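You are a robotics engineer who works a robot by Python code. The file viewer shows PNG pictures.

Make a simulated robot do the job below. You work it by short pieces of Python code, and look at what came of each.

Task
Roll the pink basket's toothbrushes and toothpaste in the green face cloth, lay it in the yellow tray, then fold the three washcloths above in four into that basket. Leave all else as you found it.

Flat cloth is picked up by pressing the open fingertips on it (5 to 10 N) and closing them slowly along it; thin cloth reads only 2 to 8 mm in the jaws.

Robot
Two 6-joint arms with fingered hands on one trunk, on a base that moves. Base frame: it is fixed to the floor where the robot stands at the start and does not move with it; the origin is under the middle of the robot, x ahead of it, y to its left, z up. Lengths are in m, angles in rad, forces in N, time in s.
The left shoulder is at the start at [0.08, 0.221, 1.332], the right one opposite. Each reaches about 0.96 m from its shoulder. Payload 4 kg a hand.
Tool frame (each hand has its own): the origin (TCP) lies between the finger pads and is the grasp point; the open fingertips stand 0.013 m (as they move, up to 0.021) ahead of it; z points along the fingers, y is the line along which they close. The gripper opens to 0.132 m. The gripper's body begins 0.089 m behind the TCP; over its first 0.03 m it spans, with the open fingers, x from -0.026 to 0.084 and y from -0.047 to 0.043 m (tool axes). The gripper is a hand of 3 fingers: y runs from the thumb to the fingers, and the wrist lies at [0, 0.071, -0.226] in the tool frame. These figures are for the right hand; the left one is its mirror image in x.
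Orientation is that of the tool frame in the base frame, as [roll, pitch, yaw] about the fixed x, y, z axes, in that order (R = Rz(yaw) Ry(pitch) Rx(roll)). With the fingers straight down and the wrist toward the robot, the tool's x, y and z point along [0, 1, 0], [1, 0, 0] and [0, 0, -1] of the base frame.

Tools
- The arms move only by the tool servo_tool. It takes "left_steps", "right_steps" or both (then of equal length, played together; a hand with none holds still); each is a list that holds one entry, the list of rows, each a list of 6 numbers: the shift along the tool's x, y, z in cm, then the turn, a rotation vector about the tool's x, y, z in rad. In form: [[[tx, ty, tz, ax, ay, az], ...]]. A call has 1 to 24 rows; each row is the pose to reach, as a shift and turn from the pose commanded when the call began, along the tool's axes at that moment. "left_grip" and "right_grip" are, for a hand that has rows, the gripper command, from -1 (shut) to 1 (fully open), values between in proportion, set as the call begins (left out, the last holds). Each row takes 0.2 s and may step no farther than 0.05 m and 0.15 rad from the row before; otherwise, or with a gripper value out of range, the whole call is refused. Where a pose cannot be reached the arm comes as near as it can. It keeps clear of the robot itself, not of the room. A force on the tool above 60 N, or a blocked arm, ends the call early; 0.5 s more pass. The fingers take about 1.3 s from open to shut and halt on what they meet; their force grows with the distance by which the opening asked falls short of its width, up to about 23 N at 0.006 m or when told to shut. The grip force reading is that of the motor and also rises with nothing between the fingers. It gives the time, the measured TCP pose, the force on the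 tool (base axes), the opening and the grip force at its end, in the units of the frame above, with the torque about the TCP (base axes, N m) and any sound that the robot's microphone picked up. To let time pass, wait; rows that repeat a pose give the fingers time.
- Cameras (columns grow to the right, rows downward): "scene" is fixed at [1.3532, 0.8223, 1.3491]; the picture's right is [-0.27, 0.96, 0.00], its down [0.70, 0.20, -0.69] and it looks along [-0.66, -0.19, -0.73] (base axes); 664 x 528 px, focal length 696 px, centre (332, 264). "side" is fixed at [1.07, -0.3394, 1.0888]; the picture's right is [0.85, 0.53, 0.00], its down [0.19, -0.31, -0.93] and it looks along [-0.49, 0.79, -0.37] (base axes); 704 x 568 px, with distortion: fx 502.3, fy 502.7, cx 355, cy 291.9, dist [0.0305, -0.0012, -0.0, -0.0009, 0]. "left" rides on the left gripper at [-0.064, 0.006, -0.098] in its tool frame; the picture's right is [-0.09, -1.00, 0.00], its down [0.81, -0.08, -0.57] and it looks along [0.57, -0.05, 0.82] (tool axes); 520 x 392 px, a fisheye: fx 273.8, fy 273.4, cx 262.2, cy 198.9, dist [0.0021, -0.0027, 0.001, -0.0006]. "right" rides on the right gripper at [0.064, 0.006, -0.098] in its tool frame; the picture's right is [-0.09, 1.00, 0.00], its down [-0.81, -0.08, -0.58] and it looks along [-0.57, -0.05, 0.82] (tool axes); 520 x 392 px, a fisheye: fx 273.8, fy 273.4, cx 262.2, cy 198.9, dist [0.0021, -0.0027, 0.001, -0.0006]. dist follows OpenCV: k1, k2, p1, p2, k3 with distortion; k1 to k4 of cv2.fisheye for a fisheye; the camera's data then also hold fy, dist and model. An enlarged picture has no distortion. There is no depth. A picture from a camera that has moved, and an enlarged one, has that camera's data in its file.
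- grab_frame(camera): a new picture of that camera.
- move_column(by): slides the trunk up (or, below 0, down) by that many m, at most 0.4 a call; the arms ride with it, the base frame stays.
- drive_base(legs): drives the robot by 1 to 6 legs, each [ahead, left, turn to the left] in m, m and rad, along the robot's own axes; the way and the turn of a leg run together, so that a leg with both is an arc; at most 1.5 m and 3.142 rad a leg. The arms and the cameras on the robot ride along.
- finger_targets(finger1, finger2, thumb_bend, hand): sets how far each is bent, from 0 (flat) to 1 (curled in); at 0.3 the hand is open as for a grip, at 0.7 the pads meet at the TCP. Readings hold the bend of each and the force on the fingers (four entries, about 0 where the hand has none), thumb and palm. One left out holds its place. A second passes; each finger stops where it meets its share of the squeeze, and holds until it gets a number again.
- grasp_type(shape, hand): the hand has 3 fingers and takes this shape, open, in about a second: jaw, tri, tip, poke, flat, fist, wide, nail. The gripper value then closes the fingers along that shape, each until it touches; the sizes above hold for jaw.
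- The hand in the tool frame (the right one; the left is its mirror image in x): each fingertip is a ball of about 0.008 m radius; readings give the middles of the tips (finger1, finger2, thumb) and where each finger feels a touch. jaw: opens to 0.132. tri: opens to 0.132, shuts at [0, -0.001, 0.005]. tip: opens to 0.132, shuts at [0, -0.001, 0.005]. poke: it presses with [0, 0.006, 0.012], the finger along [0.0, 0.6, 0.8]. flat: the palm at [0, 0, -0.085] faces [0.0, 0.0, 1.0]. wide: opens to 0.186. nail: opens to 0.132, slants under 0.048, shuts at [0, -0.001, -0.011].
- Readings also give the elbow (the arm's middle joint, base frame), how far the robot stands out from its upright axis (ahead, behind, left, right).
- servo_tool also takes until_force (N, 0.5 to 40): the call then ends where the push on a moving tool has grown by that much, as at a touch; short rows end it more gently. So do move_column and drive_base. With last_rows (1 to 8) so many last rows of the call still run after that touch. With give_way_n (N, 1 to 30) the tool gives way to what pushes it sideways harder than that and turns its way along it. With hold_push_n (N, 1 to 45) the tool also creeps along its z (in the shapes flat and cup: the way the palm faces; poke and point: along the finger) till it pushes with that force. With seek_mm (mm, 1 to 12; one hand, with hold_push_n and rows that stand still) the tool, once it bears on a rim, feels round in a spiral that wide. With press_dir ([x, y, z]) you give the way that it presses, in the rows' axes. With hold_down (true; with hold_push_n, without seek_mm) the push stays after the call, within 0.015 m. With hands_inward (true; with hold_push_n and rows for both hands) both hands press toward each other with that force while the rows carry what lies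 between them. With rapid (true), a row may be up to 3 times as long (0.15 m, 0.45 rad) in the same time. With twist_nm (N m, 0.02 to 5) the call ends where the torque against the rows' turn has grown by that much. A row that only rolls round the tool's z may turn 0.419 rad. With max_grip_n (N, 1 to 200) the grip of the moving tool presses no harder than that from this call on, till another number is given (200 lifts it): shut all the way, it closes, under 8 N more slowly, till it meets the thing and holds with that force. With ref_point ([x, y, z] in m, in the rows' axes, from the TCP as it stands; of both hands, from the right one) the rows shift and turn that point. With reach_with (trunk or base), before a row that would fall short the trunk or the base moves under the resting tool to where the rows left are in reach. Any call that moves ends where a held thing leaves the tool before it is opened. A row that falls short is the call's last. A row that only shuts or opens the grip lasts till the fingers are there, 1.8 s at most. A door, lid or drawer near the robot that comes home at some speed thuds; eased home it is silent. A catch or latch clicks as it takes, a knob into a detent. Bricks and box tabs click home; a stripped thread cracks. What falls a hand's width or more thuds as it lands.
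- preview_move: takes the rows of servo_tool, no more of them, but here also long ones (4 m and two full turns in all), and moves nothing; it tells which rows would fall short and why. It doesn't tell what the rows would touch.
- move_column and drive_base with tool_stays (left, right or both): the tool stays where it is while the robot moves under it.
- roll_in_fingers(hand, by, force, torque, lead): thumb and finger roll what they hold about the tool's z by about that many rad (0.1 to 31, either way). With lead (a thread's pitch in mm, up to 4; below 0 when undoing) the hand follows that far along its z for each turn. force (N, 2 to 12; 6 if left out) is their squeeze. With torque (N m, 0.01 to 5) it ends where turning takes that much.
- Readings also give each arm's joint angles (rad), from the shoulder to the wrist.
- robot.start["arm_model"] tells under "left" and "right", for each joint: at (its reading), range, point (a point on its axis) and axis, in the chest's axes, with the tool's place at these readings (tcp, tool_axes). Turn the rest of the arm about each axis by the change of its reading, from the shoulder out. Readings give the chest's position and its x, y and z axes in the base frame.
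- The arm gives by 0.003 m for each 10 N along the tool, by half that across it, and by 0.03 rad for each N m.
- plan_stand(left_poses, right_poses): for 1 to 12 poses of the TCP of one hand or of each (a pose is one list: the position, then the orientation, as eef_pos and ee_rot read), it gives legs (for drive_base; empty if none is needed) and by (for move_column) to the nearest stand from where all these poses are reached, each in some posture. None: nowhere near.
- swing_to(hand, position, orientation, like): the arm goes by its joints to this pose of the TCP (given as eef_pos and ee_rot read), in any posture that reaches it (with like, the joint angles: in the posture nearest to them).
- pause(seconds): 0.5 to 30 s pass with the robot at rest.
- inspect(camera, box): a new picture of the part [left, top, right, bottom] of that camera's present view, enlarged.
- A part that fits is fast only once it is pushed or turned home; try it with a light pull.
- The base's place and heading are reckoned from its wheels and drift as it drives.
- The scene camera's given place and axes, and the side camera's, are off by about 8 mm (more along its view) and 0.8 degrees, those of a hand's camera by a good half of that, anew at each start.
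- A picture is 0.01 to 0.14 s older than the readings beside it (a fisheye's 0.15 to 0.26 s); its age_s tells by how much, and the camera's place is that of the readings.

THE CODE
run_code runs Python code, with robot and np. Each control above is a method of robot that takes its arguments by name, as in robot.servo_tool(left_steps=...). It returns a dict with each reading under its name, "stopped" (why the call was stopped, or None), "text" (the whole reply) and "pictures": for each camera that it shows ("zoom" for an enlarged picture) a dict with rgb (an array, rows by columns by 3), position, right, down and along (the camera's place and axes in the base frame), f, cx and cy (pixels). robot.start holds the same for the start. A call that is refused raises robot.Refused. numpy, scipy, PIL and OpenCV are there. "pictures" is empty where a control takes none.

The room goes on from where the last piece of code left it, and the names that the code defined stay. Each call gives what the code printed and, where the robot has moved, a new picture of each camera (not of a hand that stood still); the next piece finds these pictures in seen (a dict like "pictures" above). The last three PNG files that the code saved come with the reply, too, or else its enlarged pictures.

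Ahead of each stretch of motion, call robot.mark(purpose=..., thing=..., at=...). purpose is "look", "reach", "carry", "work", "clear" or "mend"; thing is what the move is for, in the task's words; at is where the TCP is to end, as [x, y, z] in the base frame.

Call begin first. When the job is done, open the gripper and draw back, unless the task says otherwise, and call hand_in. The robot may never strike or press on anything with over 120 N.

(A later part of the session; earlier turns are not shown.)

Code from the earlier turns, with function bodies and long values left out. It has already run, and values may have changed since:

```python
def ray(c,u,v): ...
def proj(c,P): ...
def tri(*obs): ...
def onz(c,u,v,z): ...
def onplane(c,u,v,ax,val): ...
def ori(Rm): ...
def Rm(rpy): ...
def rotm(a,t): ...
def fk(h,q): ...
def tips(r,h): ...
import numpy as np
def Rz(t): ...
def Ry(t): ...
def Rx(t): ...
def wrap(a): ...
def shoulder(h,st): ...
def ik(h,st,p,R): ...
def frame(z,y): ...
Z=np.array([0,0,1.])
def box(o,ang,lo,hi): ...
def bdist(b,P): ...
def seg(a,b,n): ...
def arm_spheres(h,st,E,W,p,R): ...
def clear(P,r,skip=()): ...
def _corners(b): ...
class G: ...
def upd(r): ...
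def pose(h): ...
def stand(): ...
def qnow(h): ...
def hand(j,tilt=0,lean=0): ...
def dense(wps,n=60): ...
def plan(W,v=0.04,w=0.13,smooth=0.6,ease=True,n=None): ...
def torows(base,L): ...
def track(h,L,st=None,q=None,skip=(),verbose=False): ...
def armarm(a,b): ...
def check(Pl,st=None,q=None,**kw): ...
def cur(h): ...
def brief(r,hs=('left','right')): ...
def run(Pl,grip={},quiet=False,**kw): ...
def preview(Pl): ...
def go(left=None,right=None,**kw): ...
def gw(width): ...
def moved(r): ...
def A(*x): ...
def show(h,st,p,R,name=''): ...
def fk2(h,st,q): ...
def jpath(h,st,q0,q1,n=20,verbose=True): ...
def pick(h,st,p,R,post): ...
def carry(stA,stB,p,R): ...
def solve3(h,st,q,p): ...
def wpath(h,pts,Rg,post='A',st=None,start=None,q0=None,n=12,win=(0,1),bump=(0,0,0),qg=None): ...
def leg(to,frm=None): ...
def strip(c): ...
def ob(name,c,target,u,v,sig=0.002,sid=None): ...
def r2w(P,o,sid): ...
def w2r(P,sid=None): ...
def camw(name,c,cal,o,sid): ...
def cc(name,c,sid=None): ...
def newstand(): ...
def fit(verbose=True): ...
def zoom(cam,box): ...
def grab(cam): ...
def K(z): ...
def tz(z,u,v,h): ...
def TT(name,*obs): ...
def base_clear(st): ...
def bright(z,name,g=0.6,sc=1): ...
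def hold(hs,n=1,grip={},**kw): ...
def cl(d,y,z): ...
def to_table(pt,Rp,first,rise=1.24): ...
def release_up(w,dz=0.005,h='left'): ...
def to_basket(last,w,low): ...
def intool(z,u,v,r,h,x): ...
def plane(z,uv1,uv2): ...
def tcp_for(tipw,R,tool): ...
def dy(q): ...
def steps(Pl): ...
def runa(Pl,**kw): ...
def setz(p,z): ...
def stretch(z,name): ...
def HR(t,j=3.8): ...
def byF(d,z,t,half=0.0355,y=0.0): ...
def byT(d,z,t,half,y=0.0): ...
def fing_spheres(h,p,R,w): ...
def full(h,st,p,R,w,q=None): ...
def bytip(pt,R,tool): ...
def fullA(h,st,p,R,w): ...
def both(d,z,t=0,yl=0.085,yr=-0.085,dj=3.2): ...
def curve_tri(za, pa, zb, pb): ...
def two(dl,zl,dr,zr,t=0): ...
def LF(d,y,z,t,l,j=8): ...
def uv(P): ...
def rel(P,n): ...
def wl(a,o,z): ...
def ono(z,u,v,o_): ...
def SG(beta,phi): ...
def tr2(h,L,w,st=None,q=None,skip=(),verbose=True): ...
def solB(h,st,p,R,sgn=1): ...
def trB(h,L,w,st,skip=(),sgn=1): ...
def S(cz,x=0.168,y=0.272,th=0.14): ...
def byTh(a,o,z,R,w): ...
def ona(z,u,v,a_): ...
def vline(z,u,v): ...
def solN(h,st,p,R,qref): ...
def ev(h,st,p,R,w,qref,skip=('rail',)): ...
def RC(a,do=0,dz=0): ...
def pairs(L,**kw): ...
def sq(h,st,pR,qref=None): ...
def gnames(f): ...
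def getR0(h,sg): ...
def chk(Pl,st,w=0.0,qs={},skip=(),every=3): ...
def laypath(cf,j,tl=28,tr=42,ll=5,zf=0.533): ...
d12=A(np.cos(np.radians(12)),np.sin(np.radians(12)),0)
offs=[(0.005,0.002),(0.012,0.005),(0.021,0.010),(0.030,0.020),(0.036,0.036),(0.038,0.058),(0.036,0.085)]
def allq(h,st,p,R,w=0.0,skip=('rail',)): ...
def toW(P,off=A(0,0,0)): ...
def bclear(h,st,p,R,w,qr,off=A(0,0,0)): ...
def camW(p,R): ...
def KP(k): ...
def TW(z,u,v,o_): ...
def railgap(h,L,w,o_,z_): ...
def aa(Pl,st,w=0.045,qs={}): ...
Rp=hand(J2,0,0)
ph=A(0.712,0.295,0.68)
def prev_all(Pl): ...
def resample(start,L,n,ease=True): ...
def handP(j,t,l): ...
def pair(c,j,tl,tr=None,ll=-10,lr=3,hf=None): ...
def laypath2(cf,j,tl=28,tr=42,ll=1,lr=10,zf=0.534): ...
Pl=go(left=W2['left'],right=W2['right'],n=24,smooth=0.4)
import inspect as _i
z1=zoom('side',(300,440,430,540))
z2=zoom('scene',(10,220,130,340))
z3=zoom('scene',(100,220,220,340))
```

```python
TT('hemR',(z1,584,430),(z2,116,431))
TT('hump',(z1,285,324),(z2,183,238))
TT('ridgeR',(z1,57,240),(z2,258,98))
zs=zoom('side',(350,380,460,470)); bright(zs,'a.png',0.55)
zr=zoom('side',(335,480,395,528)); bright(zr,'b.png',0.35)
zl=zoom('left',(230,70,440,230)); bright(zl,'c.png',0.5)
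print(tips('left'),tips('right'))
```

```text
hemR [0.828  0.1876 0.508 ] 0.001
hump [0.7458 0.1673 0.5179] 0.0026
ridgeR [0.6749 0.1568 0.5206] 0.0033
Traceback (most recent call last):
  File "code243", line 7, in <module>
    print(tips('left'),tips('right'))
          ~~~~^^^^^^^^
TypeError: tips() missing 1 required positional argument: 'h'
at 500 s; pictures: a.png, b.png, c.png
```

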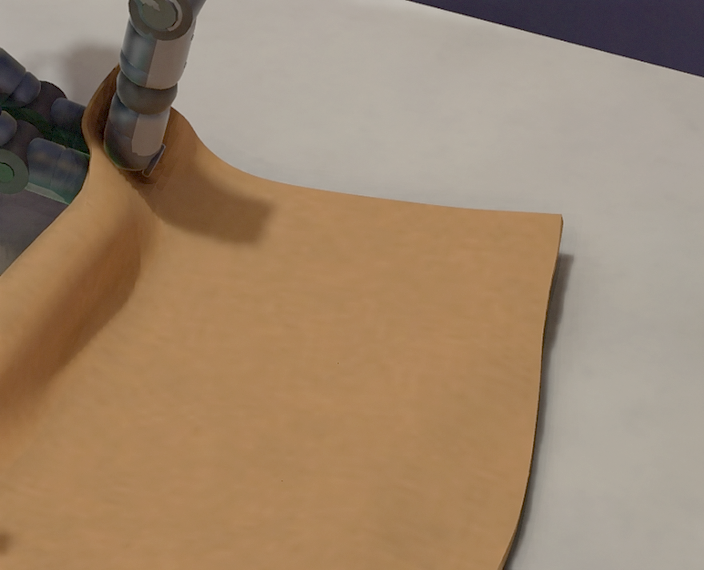

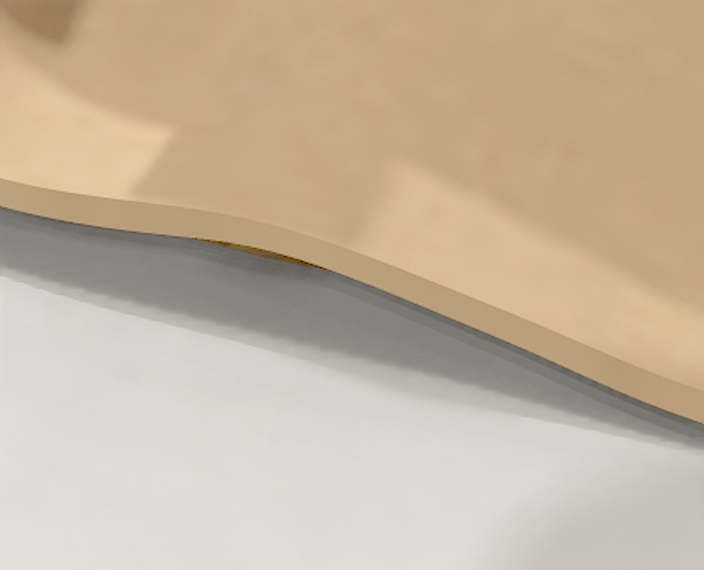

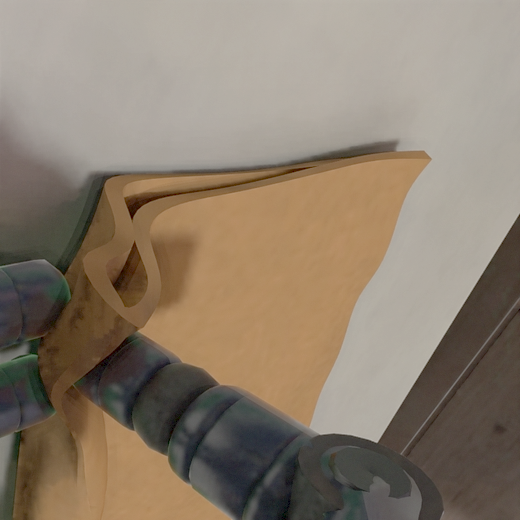

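```python
Pl_lay=Pl
st=stand()
pl0,Rl0=Pl_lay['left'][-1]; pr0,Rr0=Pl_lay['right'][-1]
def both(L): return {'left':[(pl0+d12*s+Z*z,Rl0) for s,z in L],'right':[(pr0+d12*s+Z*z,Rr0) for s,z in L]}
Pm=both([(0.006,0.006),(0.02,0.02),(0.04,0.04),(0.06,0.061),(0.08,0.082),(0.094,0.098),(0.10,0.105)])
chk(Pm,st,skip=('table',)) 
if prev_all(Pm):
    robot.mark(purpose='mend',thing='orange washcloth (tucked corner)',at=[float(x) for x in Pm['left'][-1][0]])
    r=run(Pm)
    z1=zoom('side',(300,370,480,540)); bright(z1,'a.png',0.6)
    z2=zoom('scene',(0,170,250,380)); bright(z2,'b.png',0.6)
```

```text
left 7 rows; unreachable [] margin 0.87 jump 0.12 reach 0.678 arm 0.045 desk@0 fing 0.170 legNL@0 q [-0.5, 0.07, 0.0, 1.21, -1.31, -0.59, -1.64]
right 7 rows; unreachable [] margin 0.61 jump 0.06 reach 0.657 arm 0.158 legNR@0 fing 0.163 legNR@0 q [-0.3, 0.19, 0.0, 1.2, -0.14, -1.39, 0.34]
every row is in reach
  left miss [ 0.001  -0.0027  0.    ] 0.003
  right miss [-0.0002 -0.002  -0.0008] 0.006
t 502.4 stopped: None chest [0.1643, 0.2788, 1.3108]
  left [0.738, 0.3986, 0.639] F [1.0, -0.3, 0.1] w 0.0094 g 14.3 q [-0.503, 0.079, 0.0, 1.201, -1.319, -0.59, -1.627]
  right [0.7744, 0.2223, 0.6382] F [0.2, 1.1, 0.2] w 0.0072 g 15.2 q [-0.297, 0.195, 0.0, 1.197, -0.14, -1.393, 0.332]
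  | left joints allow a turn about the tool's z of: [0.349, -1.047]
  | right joints allow a turn about the tool's z of: [2.269, -1.047]
  | stops so far: 1
at 503 s; pictures: scene, right, left, side, a.png, b.png
```

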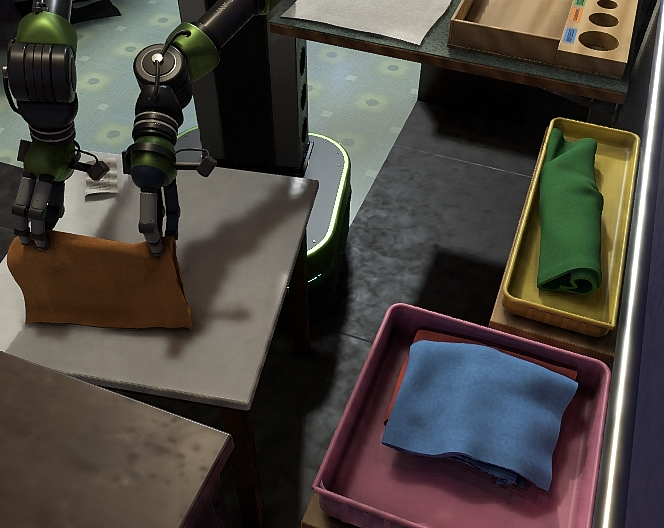

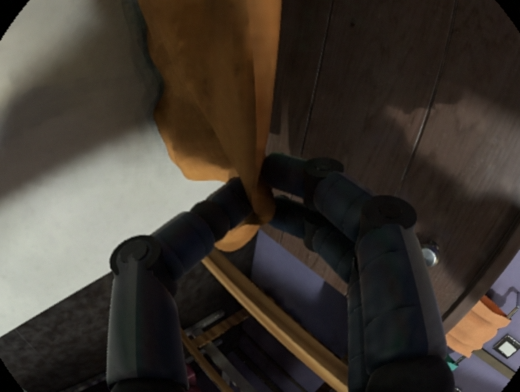

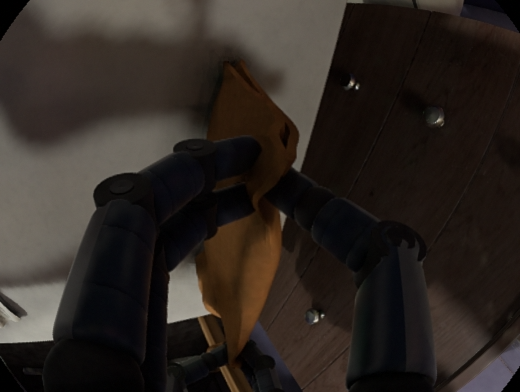

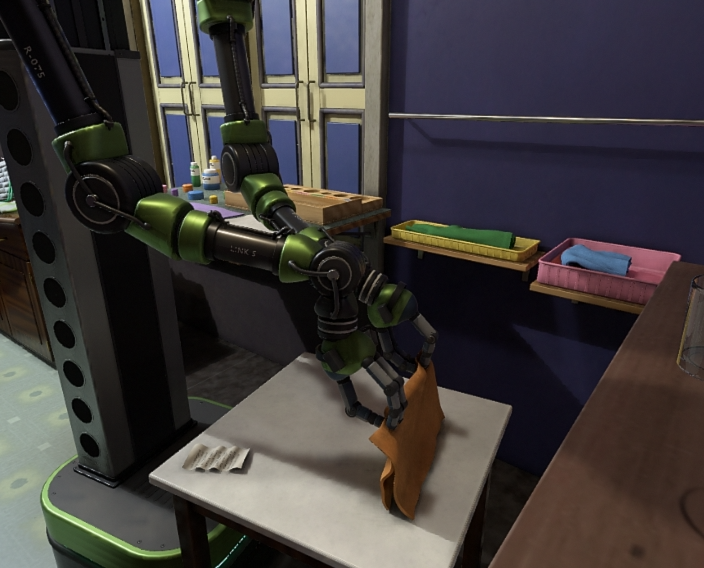

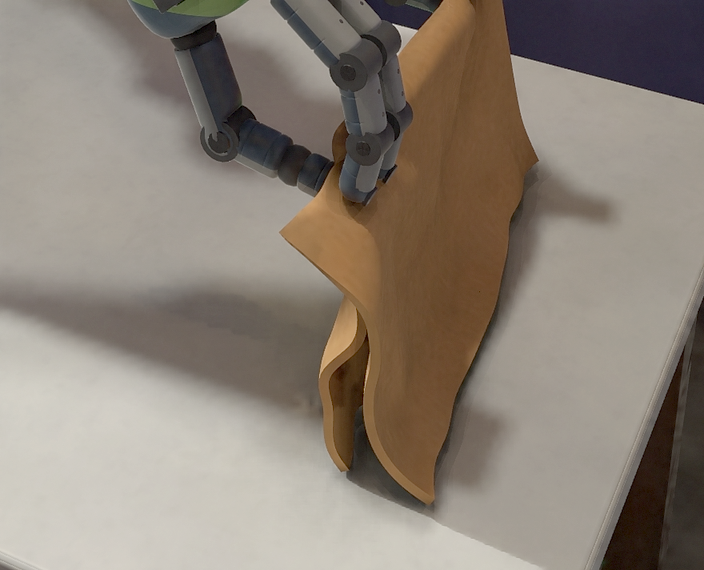

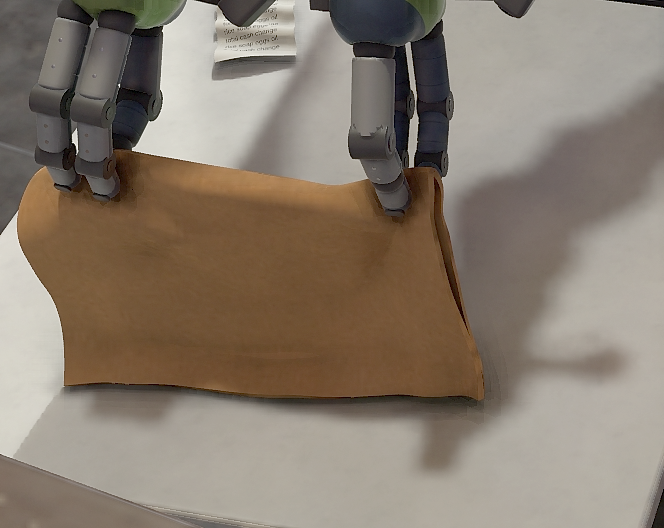

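```python
print(np.round(onz(z1,345,470,0.5),3),np.round(onz(z1,432,503,0.503),3))
za=zoom('side',(360,455,440,525)); bright(za,'a.png',0.5)
zb=zoom('right',(110,0,330,260)); bright(zb,'b.png',0.5)
zc=zoom('left',(170,40,320,380)); bright(zc,'c.png',0.45)
```

```text
[0.799 0.192 0.5  ] [0.842 0.192 0.503]
at 503 s; pictures: a.png, b.png, c.png
```

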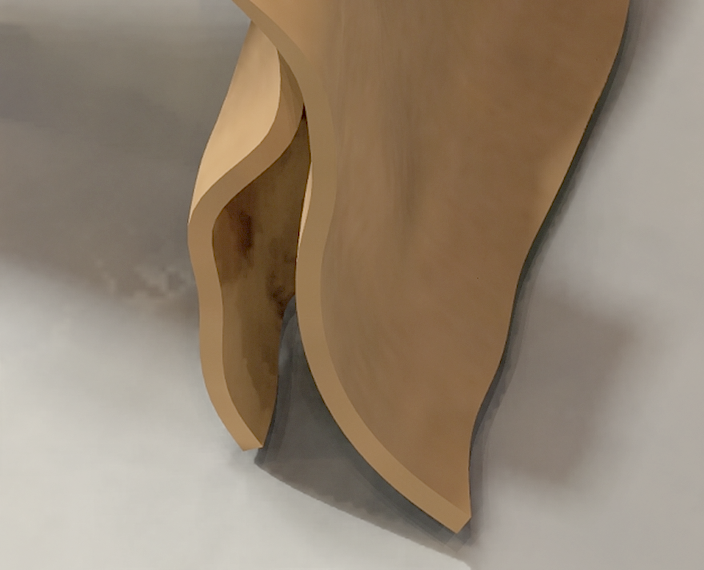

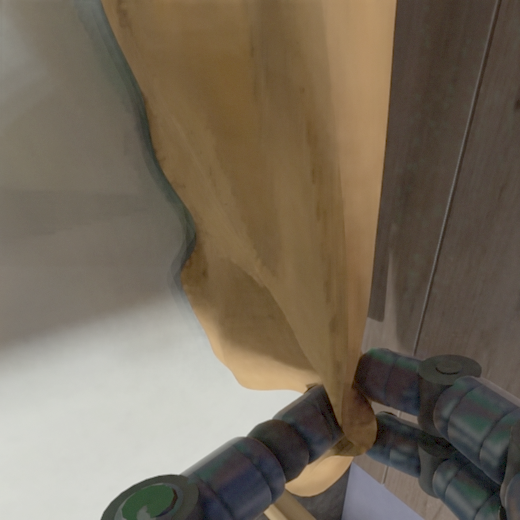

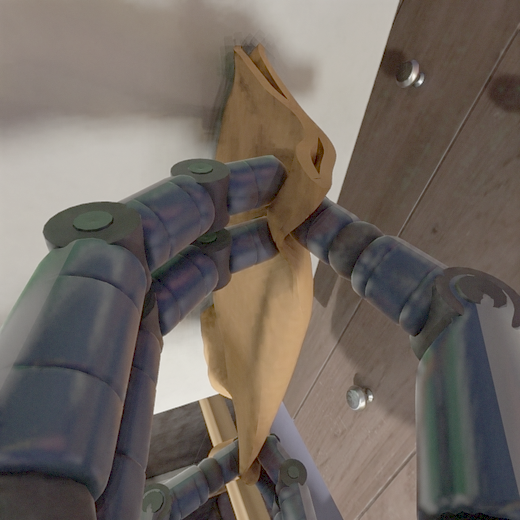

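```python
Ls=[(0.093,0.105),(0.076,0.102),(0.054,0.094),(0.031,0.079),(0.009,0.059),(-0.009,0.037),(-0.022,0.018),(-0.030,0.006),(-0.033,0.0)]
Pm=both(Ls)
Prel=both([(-0.033-s,z) for s,z in offs])
Pall={h:Pm[h]+Prel[h] for h in Pm}
chk(Pall,st,w=0.04,skip=('table',)); print(aa(Pall,st)[0][-8:])
prev_all(Pall)
for h in Pall:
    p_,R_=Pall[h][len(Ls)+3]
    Pf,rf=fing_spheres(h,p_,R_,0.04); i=np.argmin(np.linalg.norm(Pf-A(0.49,0.12,0.51),axis=1)); print(h,np.round(Pf[i],3),rf[i])
sdn=seen['side']
for uv_ in [(184,468),(198,446),(250,448),(243,472)]: print(np.round(onz(sdn,*uv_,0.505),3))
```

```text
left 16 rows; unreachable [] margin 0.92 jump 0.12 reach 0.672 arm 0.008 desk@12 fing 0.134 legNL@11 q [-0.88, -0.23, 0.0, 1.46, -1.35, -0.92, -1.43]
right 16 rows; unreachable [] margin 0.60 jump 0.08 reach 0.643 arm 0.123 legNR@11 fing 0.102 legNR@12 q [-0.42, -0.24, 0.0, 1.61, -0.14, -1.39, 0.46]
[(0.032, 22, 23), (0.032, 22, 23), (0.032, 22, 23), (0.032, 22, 23), (0.032, 22, 23), (0.032, 22, 23), (0.032, 22, 23), (0.032, 22, 23)]
every row is in reach
left [0.515 0.341 0.572] 0.012
right [0.546 0.184 0.555] 0.012
[0.467 0.089 0.505]
[0.444 0.14  0.505]
[0.526 0.184 0.505]
[0.558 0.133 0.505]
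at 503 s; pictures: scene, side
```

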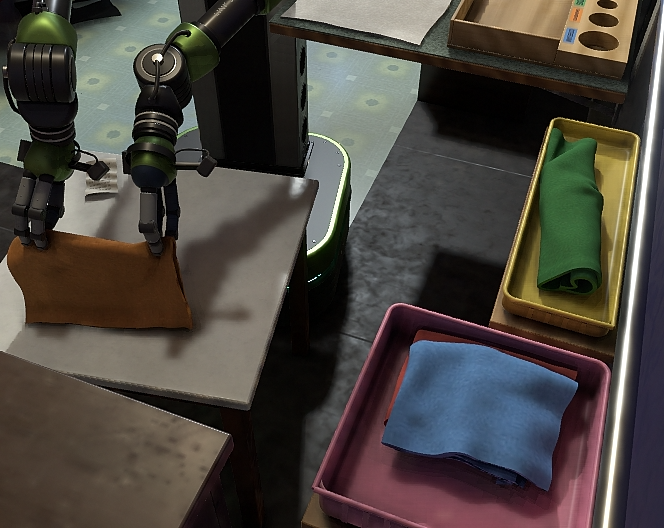

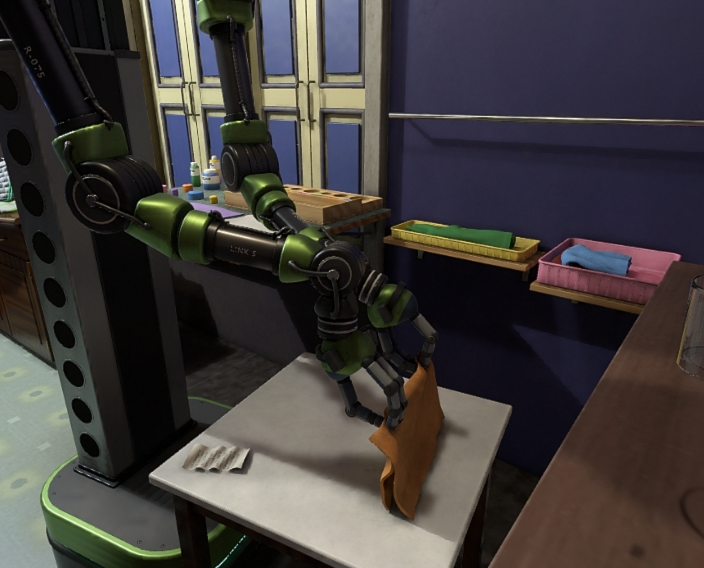

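```python
from scipy.spatial.transform import Rotation as Rot
n12=A(-d12[1],d12[0],0)
def Rn(a): return Rot.from_rotvec(n12*np.radians(a)).as_matrix()
def both2(L): return {'left':[(pl0+d12*s+n12*y+Z*z,Rn(a)@Rl0) for s,y,z,a,b in L],'right':[(pr0+d12*s+n12*y+Z*z,Rn(b)@Rr0) for s,y,z,a,b in L]}
print(np.round((Rn(10)@Rl0)[:,2],2))
for a0,a1 in [(0,0),(0,10),(5,12),(8,16),(10,20)]:
    L=[(s,0.008*(i+1)/9,z,a0*(i+1)/9,0) for i,(s,z) in enumerate(Ls)]+[(-0.033-s,0.008,z,a0+(a1-a0)*(i+1)/7,0) for i,(s,z) in enumerate(offs)]
    P_=both2(L); print(a0,a1); chk({'left':P_['left']},st,w=0.04,skip=('table',)); print(min(aa(P_,st)[0]))
```

```text
[ 0.3   0.08 -0.95]
0 0
left 16 rows; unreachable [] margin 0.90 jump 0.12 reach 0.669 arm 0.006 desk@12 fing 0.128 legNL@11 q [-0.86, -0.25, 0.0, 1.47, -1.35, -0.9, -1.43]
(0.032, 22, 23)
0 10
left 16 rows; unreachable [] margin 0.92 jump 0.15 reach 0.669 arm 0.016 desk@11 fing 0.131 legNL@11 q [-0.76, -0.23, 0.0, 1.54, -1.06, -0.85, -1.73]
(0.025, 19, 19)
5 12
left 16 rows; unreachable [] margin 0.93 jump 0.13 reach 0.661 arm 0.025 desk@11 fing 0.132 legNL@12 q [-0.74, -0.23, 0.0, 1.55, -0.99, -0.85, -1.79]
(0.023, 19, 19)
8 16
left 16 rows; unreachable [] margin 0.94 jump 0.13 reach 0.657 arm 0.033 desk@11 fing 0.133 legNL@12 q [-0.71, -0.21, 0.0, 1.56, -0.87, -0.86, -1.91]
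(0.019, 19, 19)
10 20
left 16 rows; unreachable [] margin 0.96 jump 0.12 reach 0.655 arm 0.038 desk@8 fing 0.134 legNL@12 q [-0.67, -0.19, 0.0, 1.57, -0.76, -0.87, -2.02]
(0.018, 19, 19)
at 503 s; pictures: none, as the robot has not moved
```

```python
L=[(s,0.008*(i+1)/9,z,8*(i+1)/9,0) for i,(s,z) in enumerate(Ls)]
Pm=both2(L)
if prev_all(Pm):
    robot.mark(purpose='mend',thing='orange washcloth (lay it flat again)',at=[float(x) for x in Pm['left'][-1][0]])
    r=run(Pm)
    z1=zoom('side',(260,370,480,550)); bright(z1,'a.png',0.6)
    z2=zoom('scene',(0,170,250,380)); bright(z2,'b.png',0.6)
```

```text
every row is in reach
  left miss [ 0.0018 -0.0034 -0.0003] 0.004
  right miss [ 0.0007 -0.002  -0.0006] 0.004
t 504.8 stopped: None chest [0.1646, 0.2779, 1.3095]
  left [0.607, 0.3781, 0.5337] F [0.2, -0.5, -0.4] w 0.0094 g 15.8 q [-0.686, -0.033, 0.0, 1.047, -1.405, -0.682, -1.323]
  right [0.6436, 0.2024, 0.5334] F [-0.1, 0.2, -1.7] w 0.0072 g 15.2 q [-0.403, -0.033, 0.0, 1.136, -0.154, -1.119, 0.482]
  | left joints allow a turn about the tool's z of: [0.524, -0.873]
  | right joints allow a turn about the tool's z of: [1.92, -0.873]
  | stops so far: 1
at 505 s; pictures: scene, right, left, side, a.png, b.png
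```

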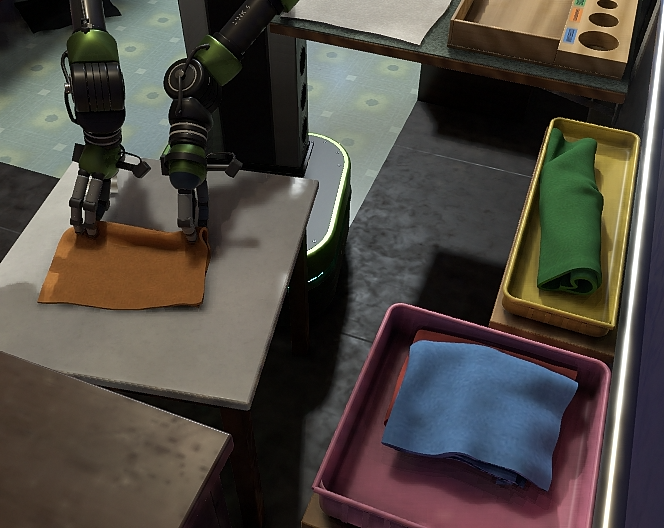

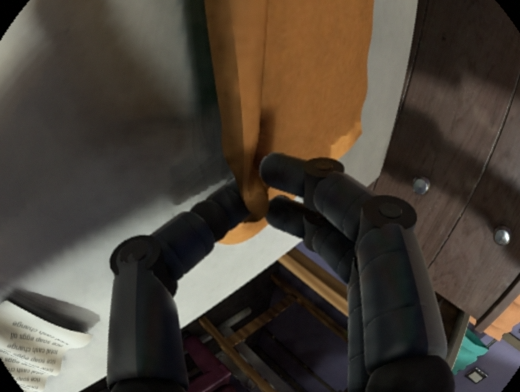

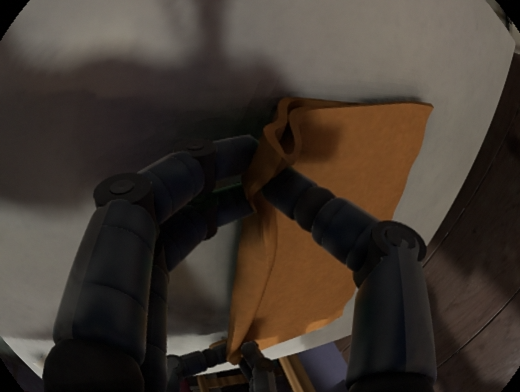

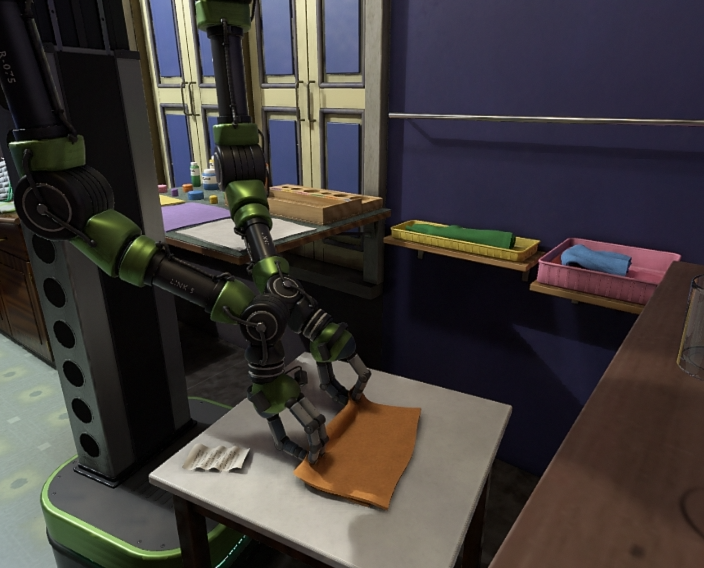

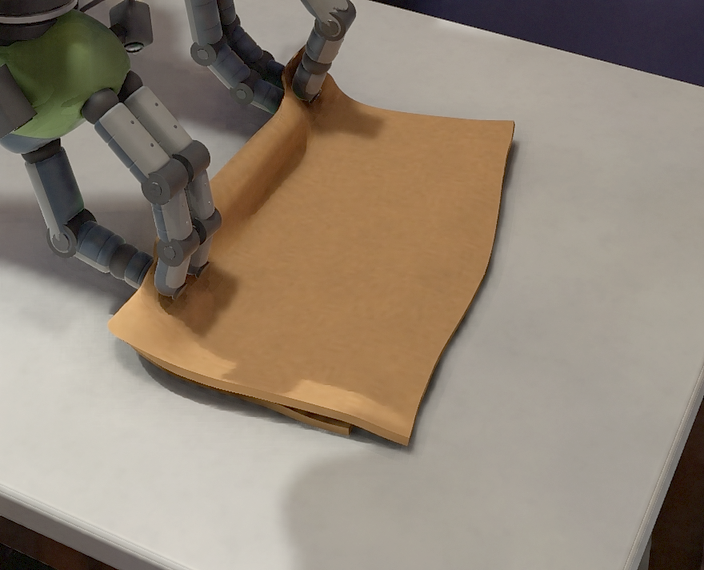

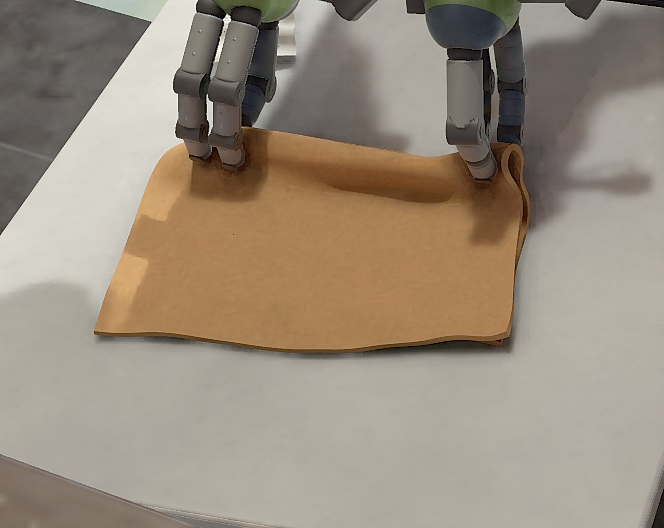

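```python
L=[(-0.033-s,0.008,z,8+7*(i+1)/7,0) for i,(s,z) in enumerate(offs)]
Plr=both2(L)
Plr['right']=[(p-n12*0.004*(i+1)/7,R) for i,(p,R) in enumerate(Plr['right'])]
st=stand(); chk(Plr,st,w=0.04,skip=('table',)); print(min(aa(Plr,st)[0]))
if prev_all(Plr):
    robot.mark(purpose='clear',thing='orange washcloth',at=[float(x) for x in Plr['left'][-1][0]])
    r=run(Plr,grip={'left':gw(0.04),'right':gw(0.04)},max_grip_n=200)
    z1=zoom('side',(260,370,480,550)); bright(z1,'a.png',0.6)
    z2=zoom('scene',(0,170,250,380)); bright(z2,'b.png',0.6)
```

```text
left 7 rows; unreachable [] margin 0.94 jump 0.12 reach 0.652 arm 0.031 desk@2 fing 0.133 legNL@3 q [-0.71, -0.21, 0.0, 1.56, -0.9, -0.85, -1.89]
right 7 rows; unreachable [] margin 0.61 jump 0.08 reach 0.641 arm 0.125 legNR@2 fing 0.105 legNR@3 q [-0.43, -0.23, 0.0, 1.61, -0.14, -1.39, 0.48]
(0.024, 19, 19)
every row is in reach
  left miss [ 0.0014 -0.0022 -0.0013] 0.006
  right miss [-0.0013 -0.002  -0.0012] 0.005
t 506.7 stopped: None chest [0.1641, 0.2776, 1.3101]
  left [0.5714, 0.3718, 0.6177] F [0.2, -0.9, 0.3] w 0.0411 g 0.1 q [-0.712, -0.202, 0.0, 1.546, -0.899, -0.848, -1.881]
  right [0.6072, 0.191, 0.6178] F [-0.4, -0.1, 0.0] w 0.0398 g 0.1 q [-0.428, -0.234, 0.0, 1.602, -0.138, -1.391, 0.464]
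  | left joints allow a turn about the tool's z of: [0.524, -1.047]
  | right joints allow a turn about the tool's z of: [2.094, -1.047]
  | stops so far: 1
at 507 s; pictures: scene, right, left, side, a.png, b.png
```

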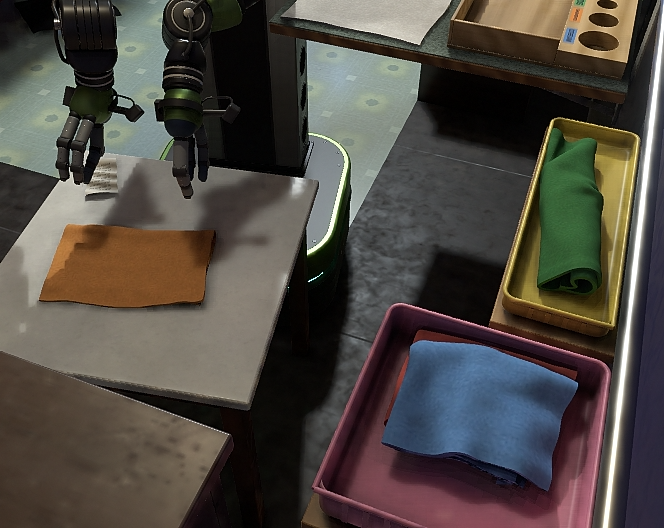

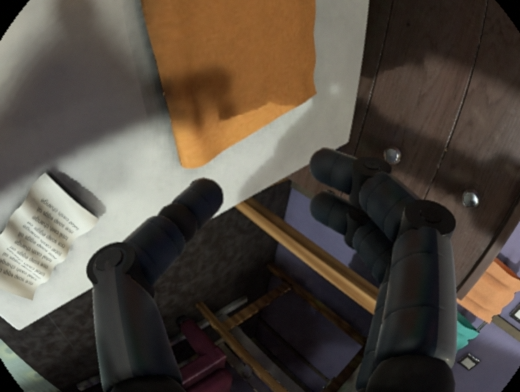

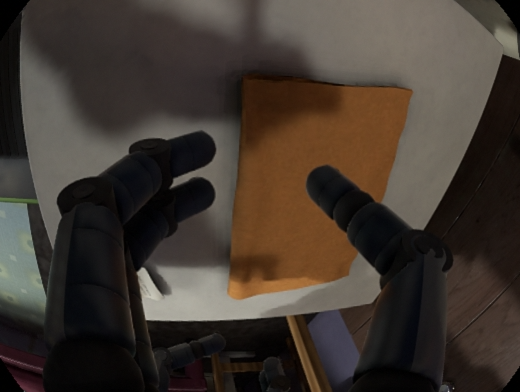

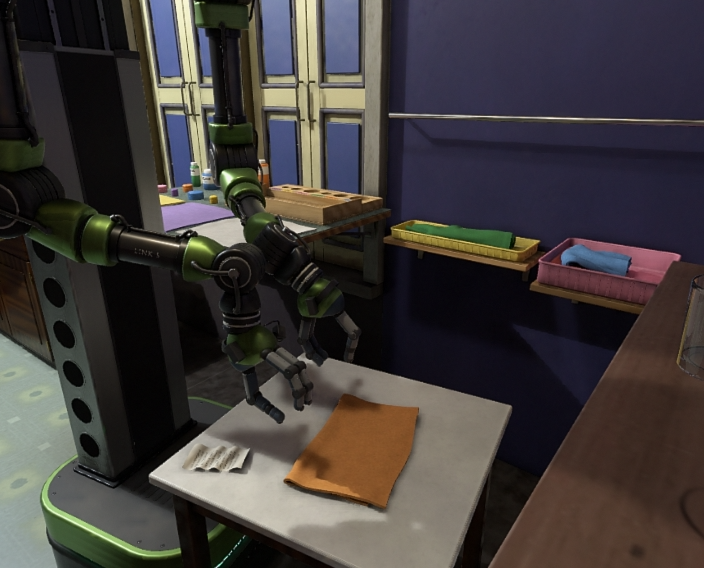

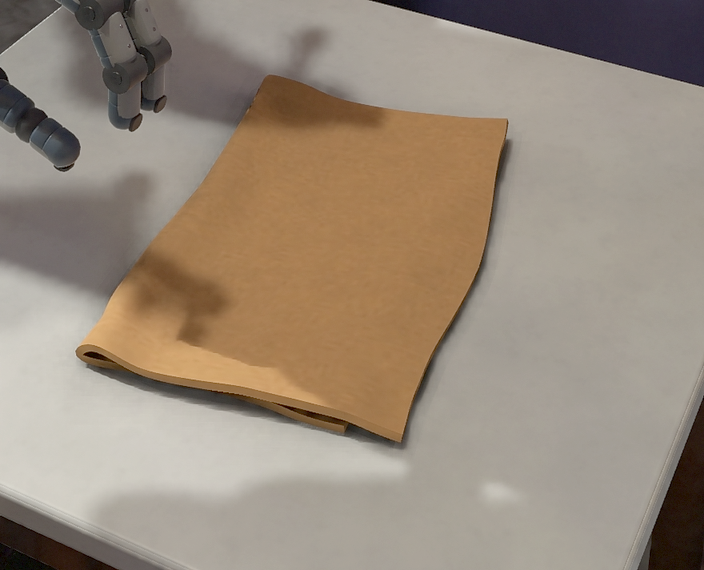

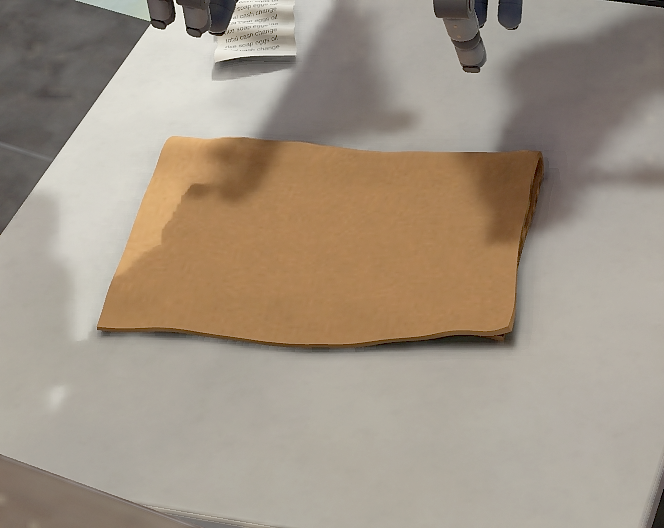

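```python
a=TT('ridgeR',(z1,80,349),(z2,169,139))
b=TT('ridgeL',(z1,268,77),(z2,541,153))
c=TT('hemL',(z1,507,120),(z2,512,327))
d=TT('hemR',(z1,403,436),(z2,98,326))
print(a,b,c,d)
print('lowR',np.round(onz(z1,345,429,0.502),3),'lowL',np.round(onz(z2,503,339,0.505),3))
print('mid ridge',np.round(onz(z2,352,150,0.51),3),'mid hem',np.round(onz(z2,305,345,0.508),3))
print(Rp[:,0].round(2),ph)
```

```text
ridgeR [0.631  0.1446 0.514 ] 0.0013
ridgeL [0.5763 0.3978 0.5162] 0.0003
hemL [0.7248 0.4392 0.5143] 0.0001
hemR [0.7912 0.1865 0.5084] 0.0002
[0.631  0.1446 0.514 ] [0.5763 0.3978 0.5162] [0.7248 0.4392 0.5143] [0.7912 0.1865 0.5084]
lowR [0.77  0.182 0.502] lowL [0.728 0.429 0.505]
mid ridge [0.602 0.264 0.51 ] mid hem [0.768 0.314 0.508]
[-0.98 -0.21  0.  ] [0.712 0.295 0.68 ]
at 507 s; pictures: none, as the robot has not moved
```

```python
st=stand(); print(st)
Rp=hand(-76.5,0,0); pc=A(0.679,0.297,0.524); ph=A(0.679,0.297,0.68)
sg_=solN('left',st,ph,Rp,[-2.4,1.0,-1.4]); print(np.round(sg_[0],2),sg_[1])
Lw=wpath('left',[A(0.615,0.338,0.67),ph],Rp,n=21,qg=sg_[0])
pr,Rr=cur('right')
Pr_=plan({'right':[(pr,Rr),(A(0.63,0.11,0.70),hand(190,-49,2)),(A(0.66,0.03,0.80),hand(188,-56,1))]},n=21)
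Pl={'left':Lw,'right':Pr_['right']}
print(type(Lw),len(Lw),len(Pr_['right']))
chk(Pl,st,w=0.06); print(min(aa(Pl,st)[0]))
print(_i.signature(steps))
try: print(steps(Pl))
except Exception as e: print(e)
prev_all(Pl)
for ch in (1.31,1.26,1.22):
    st2=(st[0],st[1],st[2],ch) if len(st)==4 else None
    print(ch); chk({'left':[(ph+Z*(ch-1.31),Rp),(pc,Rp)]},st2,w=0.06,qs={'left':sg_[0][4:]},skip=('table',))
```

```text
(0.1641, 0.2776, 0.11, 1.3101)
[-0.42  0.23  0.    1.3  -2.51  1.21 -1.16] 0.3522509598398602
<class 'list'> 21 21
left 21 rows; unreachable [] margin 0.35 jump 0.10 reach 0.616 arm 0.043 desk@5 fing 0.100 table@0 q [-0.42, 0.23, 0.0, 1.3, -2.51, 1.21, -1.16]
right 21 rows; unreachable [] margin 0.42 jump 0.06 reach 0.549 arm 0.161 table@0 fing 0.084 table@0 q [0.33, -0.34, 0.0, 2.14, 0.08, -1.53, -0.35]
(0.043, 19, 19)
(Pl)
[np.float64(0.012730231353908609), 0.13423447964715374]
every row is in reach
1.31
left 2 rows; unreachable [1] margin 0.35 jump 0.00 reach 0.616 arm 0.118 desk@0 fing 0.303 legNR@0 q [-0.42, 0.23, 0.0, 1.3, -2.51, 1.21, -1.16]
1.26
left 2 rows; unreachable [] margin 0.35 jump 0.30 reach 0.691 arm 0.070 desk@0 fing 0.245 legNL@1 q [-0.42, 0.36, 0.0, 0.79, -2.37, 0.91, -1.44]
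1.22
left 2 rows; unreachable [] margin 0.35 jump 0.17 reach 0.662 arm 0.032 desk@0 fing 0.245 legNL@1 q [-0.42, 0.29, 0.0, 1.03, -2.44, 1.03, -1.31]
at 507 s; pictures: scene, side
```

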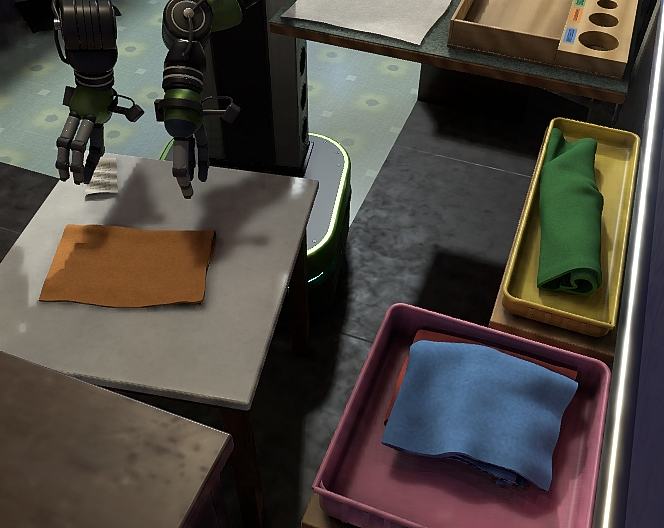

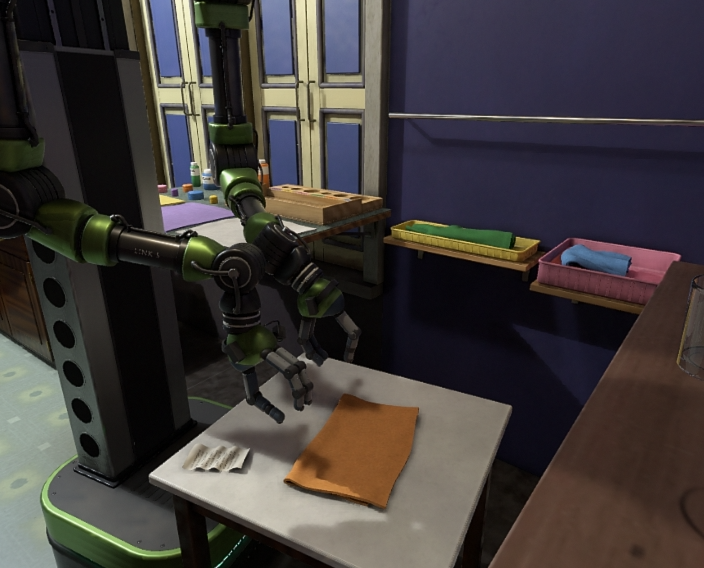

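```python
robot.mark(purpose='reach',thing='orange washcloth (centre, for the second fold)',at=[float(x) for x in pc])
r=run(Pl,grip={'left':gw(0.062),'right':gw(0.045)})
ch=stand()[3]
moved(robot.move_column(by=float(1.24-ch))); G.cmd={}
print(stand(),cur('left')[0],cur('right')[0])
```

```text
left miss [ 0.0024 -0.0031 -0.0019] 0.003
  right miss [ 0.0018 -0.0024 -0.0012] 0.007
t 511.5 stopped: None chest [0.1657, 0.2778, 1.3106]
  left [0.6814, 0.2939, 0.6781] F [0.1, -0.8, -0.5] w 0.0614 g 0.0 q [-0.421, 0.239, 0.0, 1.297, -2.512, 1.197, -1.155]
  right [0.6618, 0.0276, 0.7988] F [-0.2, 0.3, -0.7] w 0.0447 g 0.1 q [0.339, -0.339, 0.0, 2.136, 0.087, -1.531, -0.37]
  | left joints allow a turn about the tool's z of: [1.745, -0.524]
  | right joints allow a turn about the tool's z of: [2.269, -2.269]
  | stops so far: 1
t 513.0 stopped: None chest [0.1648, 0.2769, 1.2403]
  left [0.6809, 0.2942, 0.6092] F [0.3, 0.7, -0.2] w 0.0614 g 0.1 q [-0.421, 0.241, 0.0, 1.295, -2.512, 1.197, -1.155]
  right [0.6615, 0.0284, 0.7292] F [-0.6, 0.2, -0.4] w 0.0447 g 0.1 q [0.337, -0.339, 0.0, 2.138, 0.086, -1.532, -0.368]
  | stops so far: 1
[0.1617, 0.2803, 0.11]
(0.1648, 0.2769, 0.11, 1.2403) [0.6809 0.2942 0.6092] [0.6615 0.0284 0.7292]
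at 513 s; pictures: scene, right, left, side
```

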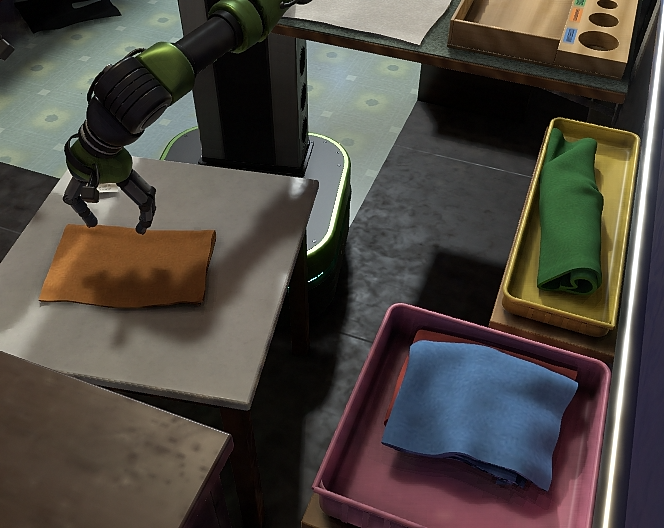

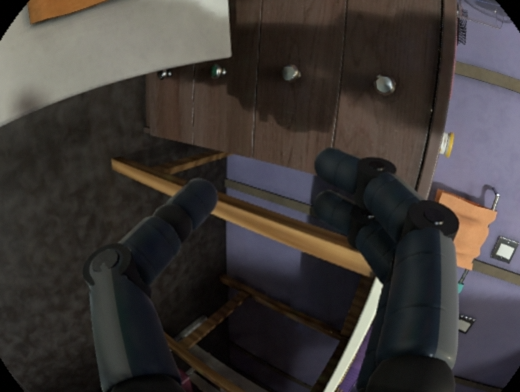

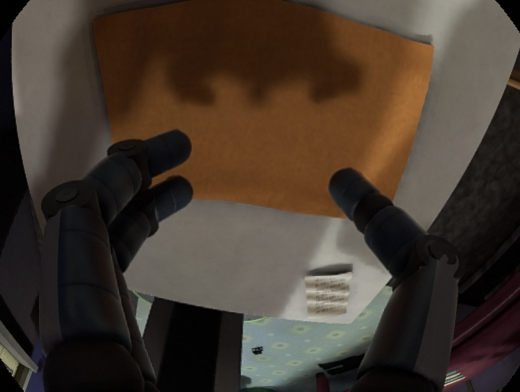

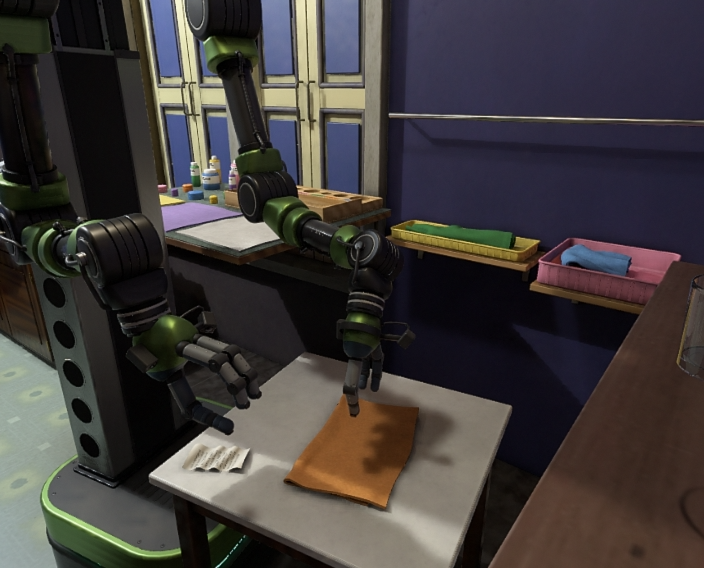

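```python
lcn=grab('left')
for nm,uv_ in [('hemL',(96,17)),('hemR',(433,45)),('leftedge',(108,135)),('rightedge',(400,180)),('ridge mid',(255,205))]:
    print(nm,np.round(onz(lcn,*uv_,0.511),3))
za=zoom('side',(325,350,405,430)); bright(za,'a.png',0.6)
zb=zoom('scene',(55,165,175,255)); bright(zb,'b.png',0.6)
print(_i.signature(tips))
```

```text
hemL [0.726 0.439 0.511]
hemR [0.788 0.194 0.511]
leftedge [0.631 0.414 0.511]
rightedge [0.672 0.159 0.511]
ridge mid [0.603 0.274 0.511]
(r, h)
at 513 s; pictures: a.png, b.png
```

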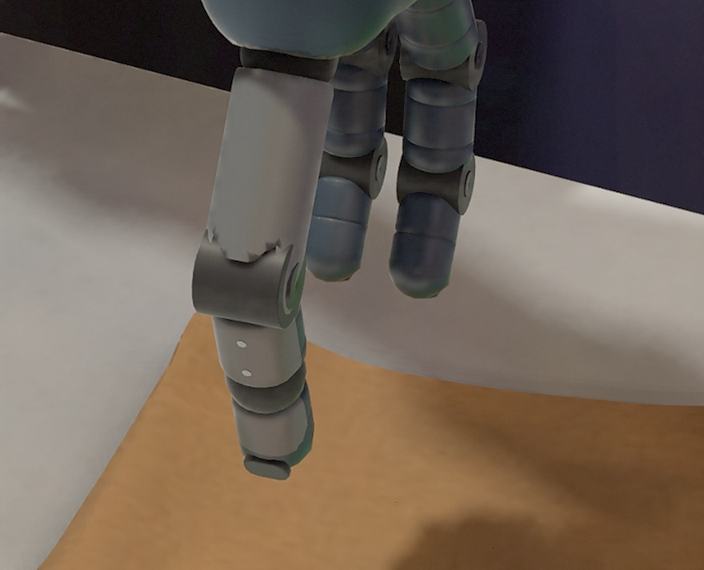

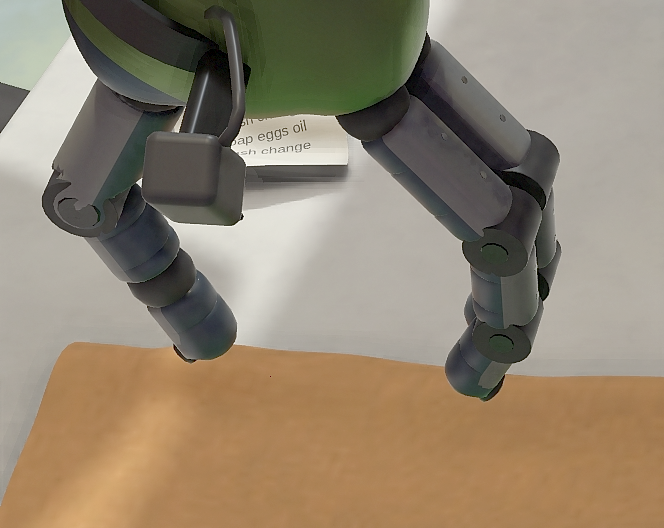

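```python
robot.mark(purpose='reach',thing='orange washcloth (centre pinch)',at=[float(x) for x in pc])
pc=A(0.678,0.298,0.524)
r=go(left=[(pc,Rp)],v=0.025)
r=hold('left',4,hold_push_n=7); G.cmd={}
r=hold('left',10,grip={'left':-1},hold_push_n=7,max_grip_n=7.5); G.cmd={}
r=hold('left',3,grip={'left':-1},max_grip_n=18)
z1=zoom('side',(260,370,480,550)); bright(z1,'a.png',0.6)
z2=zoom('scene',(0,170,250,380)); bright(z2,'b.png',0.6)
```

```text
left miss [ 0.0004 -0.0007 -0.0122] 0.0
t 514.2 stopped: None chest [0.1649, 0.2768, 1.2403]
  left [0.6813, 0.2935, 0.597] F [-0.1, 0.2, -0.2] w 0.0614 g 0.1 q [-0.421, 0.246, 0.0, 1.255, -2.503, 1.169, -1.178]
  | left joints allow a turn about the tool's z of: [1.745, -0.524]
  | stops so far: 1
  left miss [-0.0015 -0.0002 -0.0286] 0.0
t 518.9 stopped: None chest [0.165, 0.2768, 1.2403]
  left [0.6798, 0.2933, 0.5684] F [-0.2, -0.7, -0.2] w 0.0 g 7.2 q [-0.421, 0.267, 0.0, 1.138, -2.475, 1.093, -1.241]
  | left joints allow a turn about the tool's z of: [1.571, -0.524]
  | stops so far: 1
  left miss [ 0.0002 -0.0001  0.0002] 0.004
t 519.5 stopped: None chest [0.1649, 0.2768, 1.2403]
  left [0.68, 0.2932, 0.5686] F [-0.8, 0.4, 0.4] w 0.0 g 17.7 q [-0.421, 0.267, 0.0, 1.138, -2.475, 1.093, -1.243]
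  | left joints allow a turn about the tool's z of: [1.571, -0.524]
  | stops so far: 1
at 520 s; pictures: scene, left, side, a.png, b.png
```

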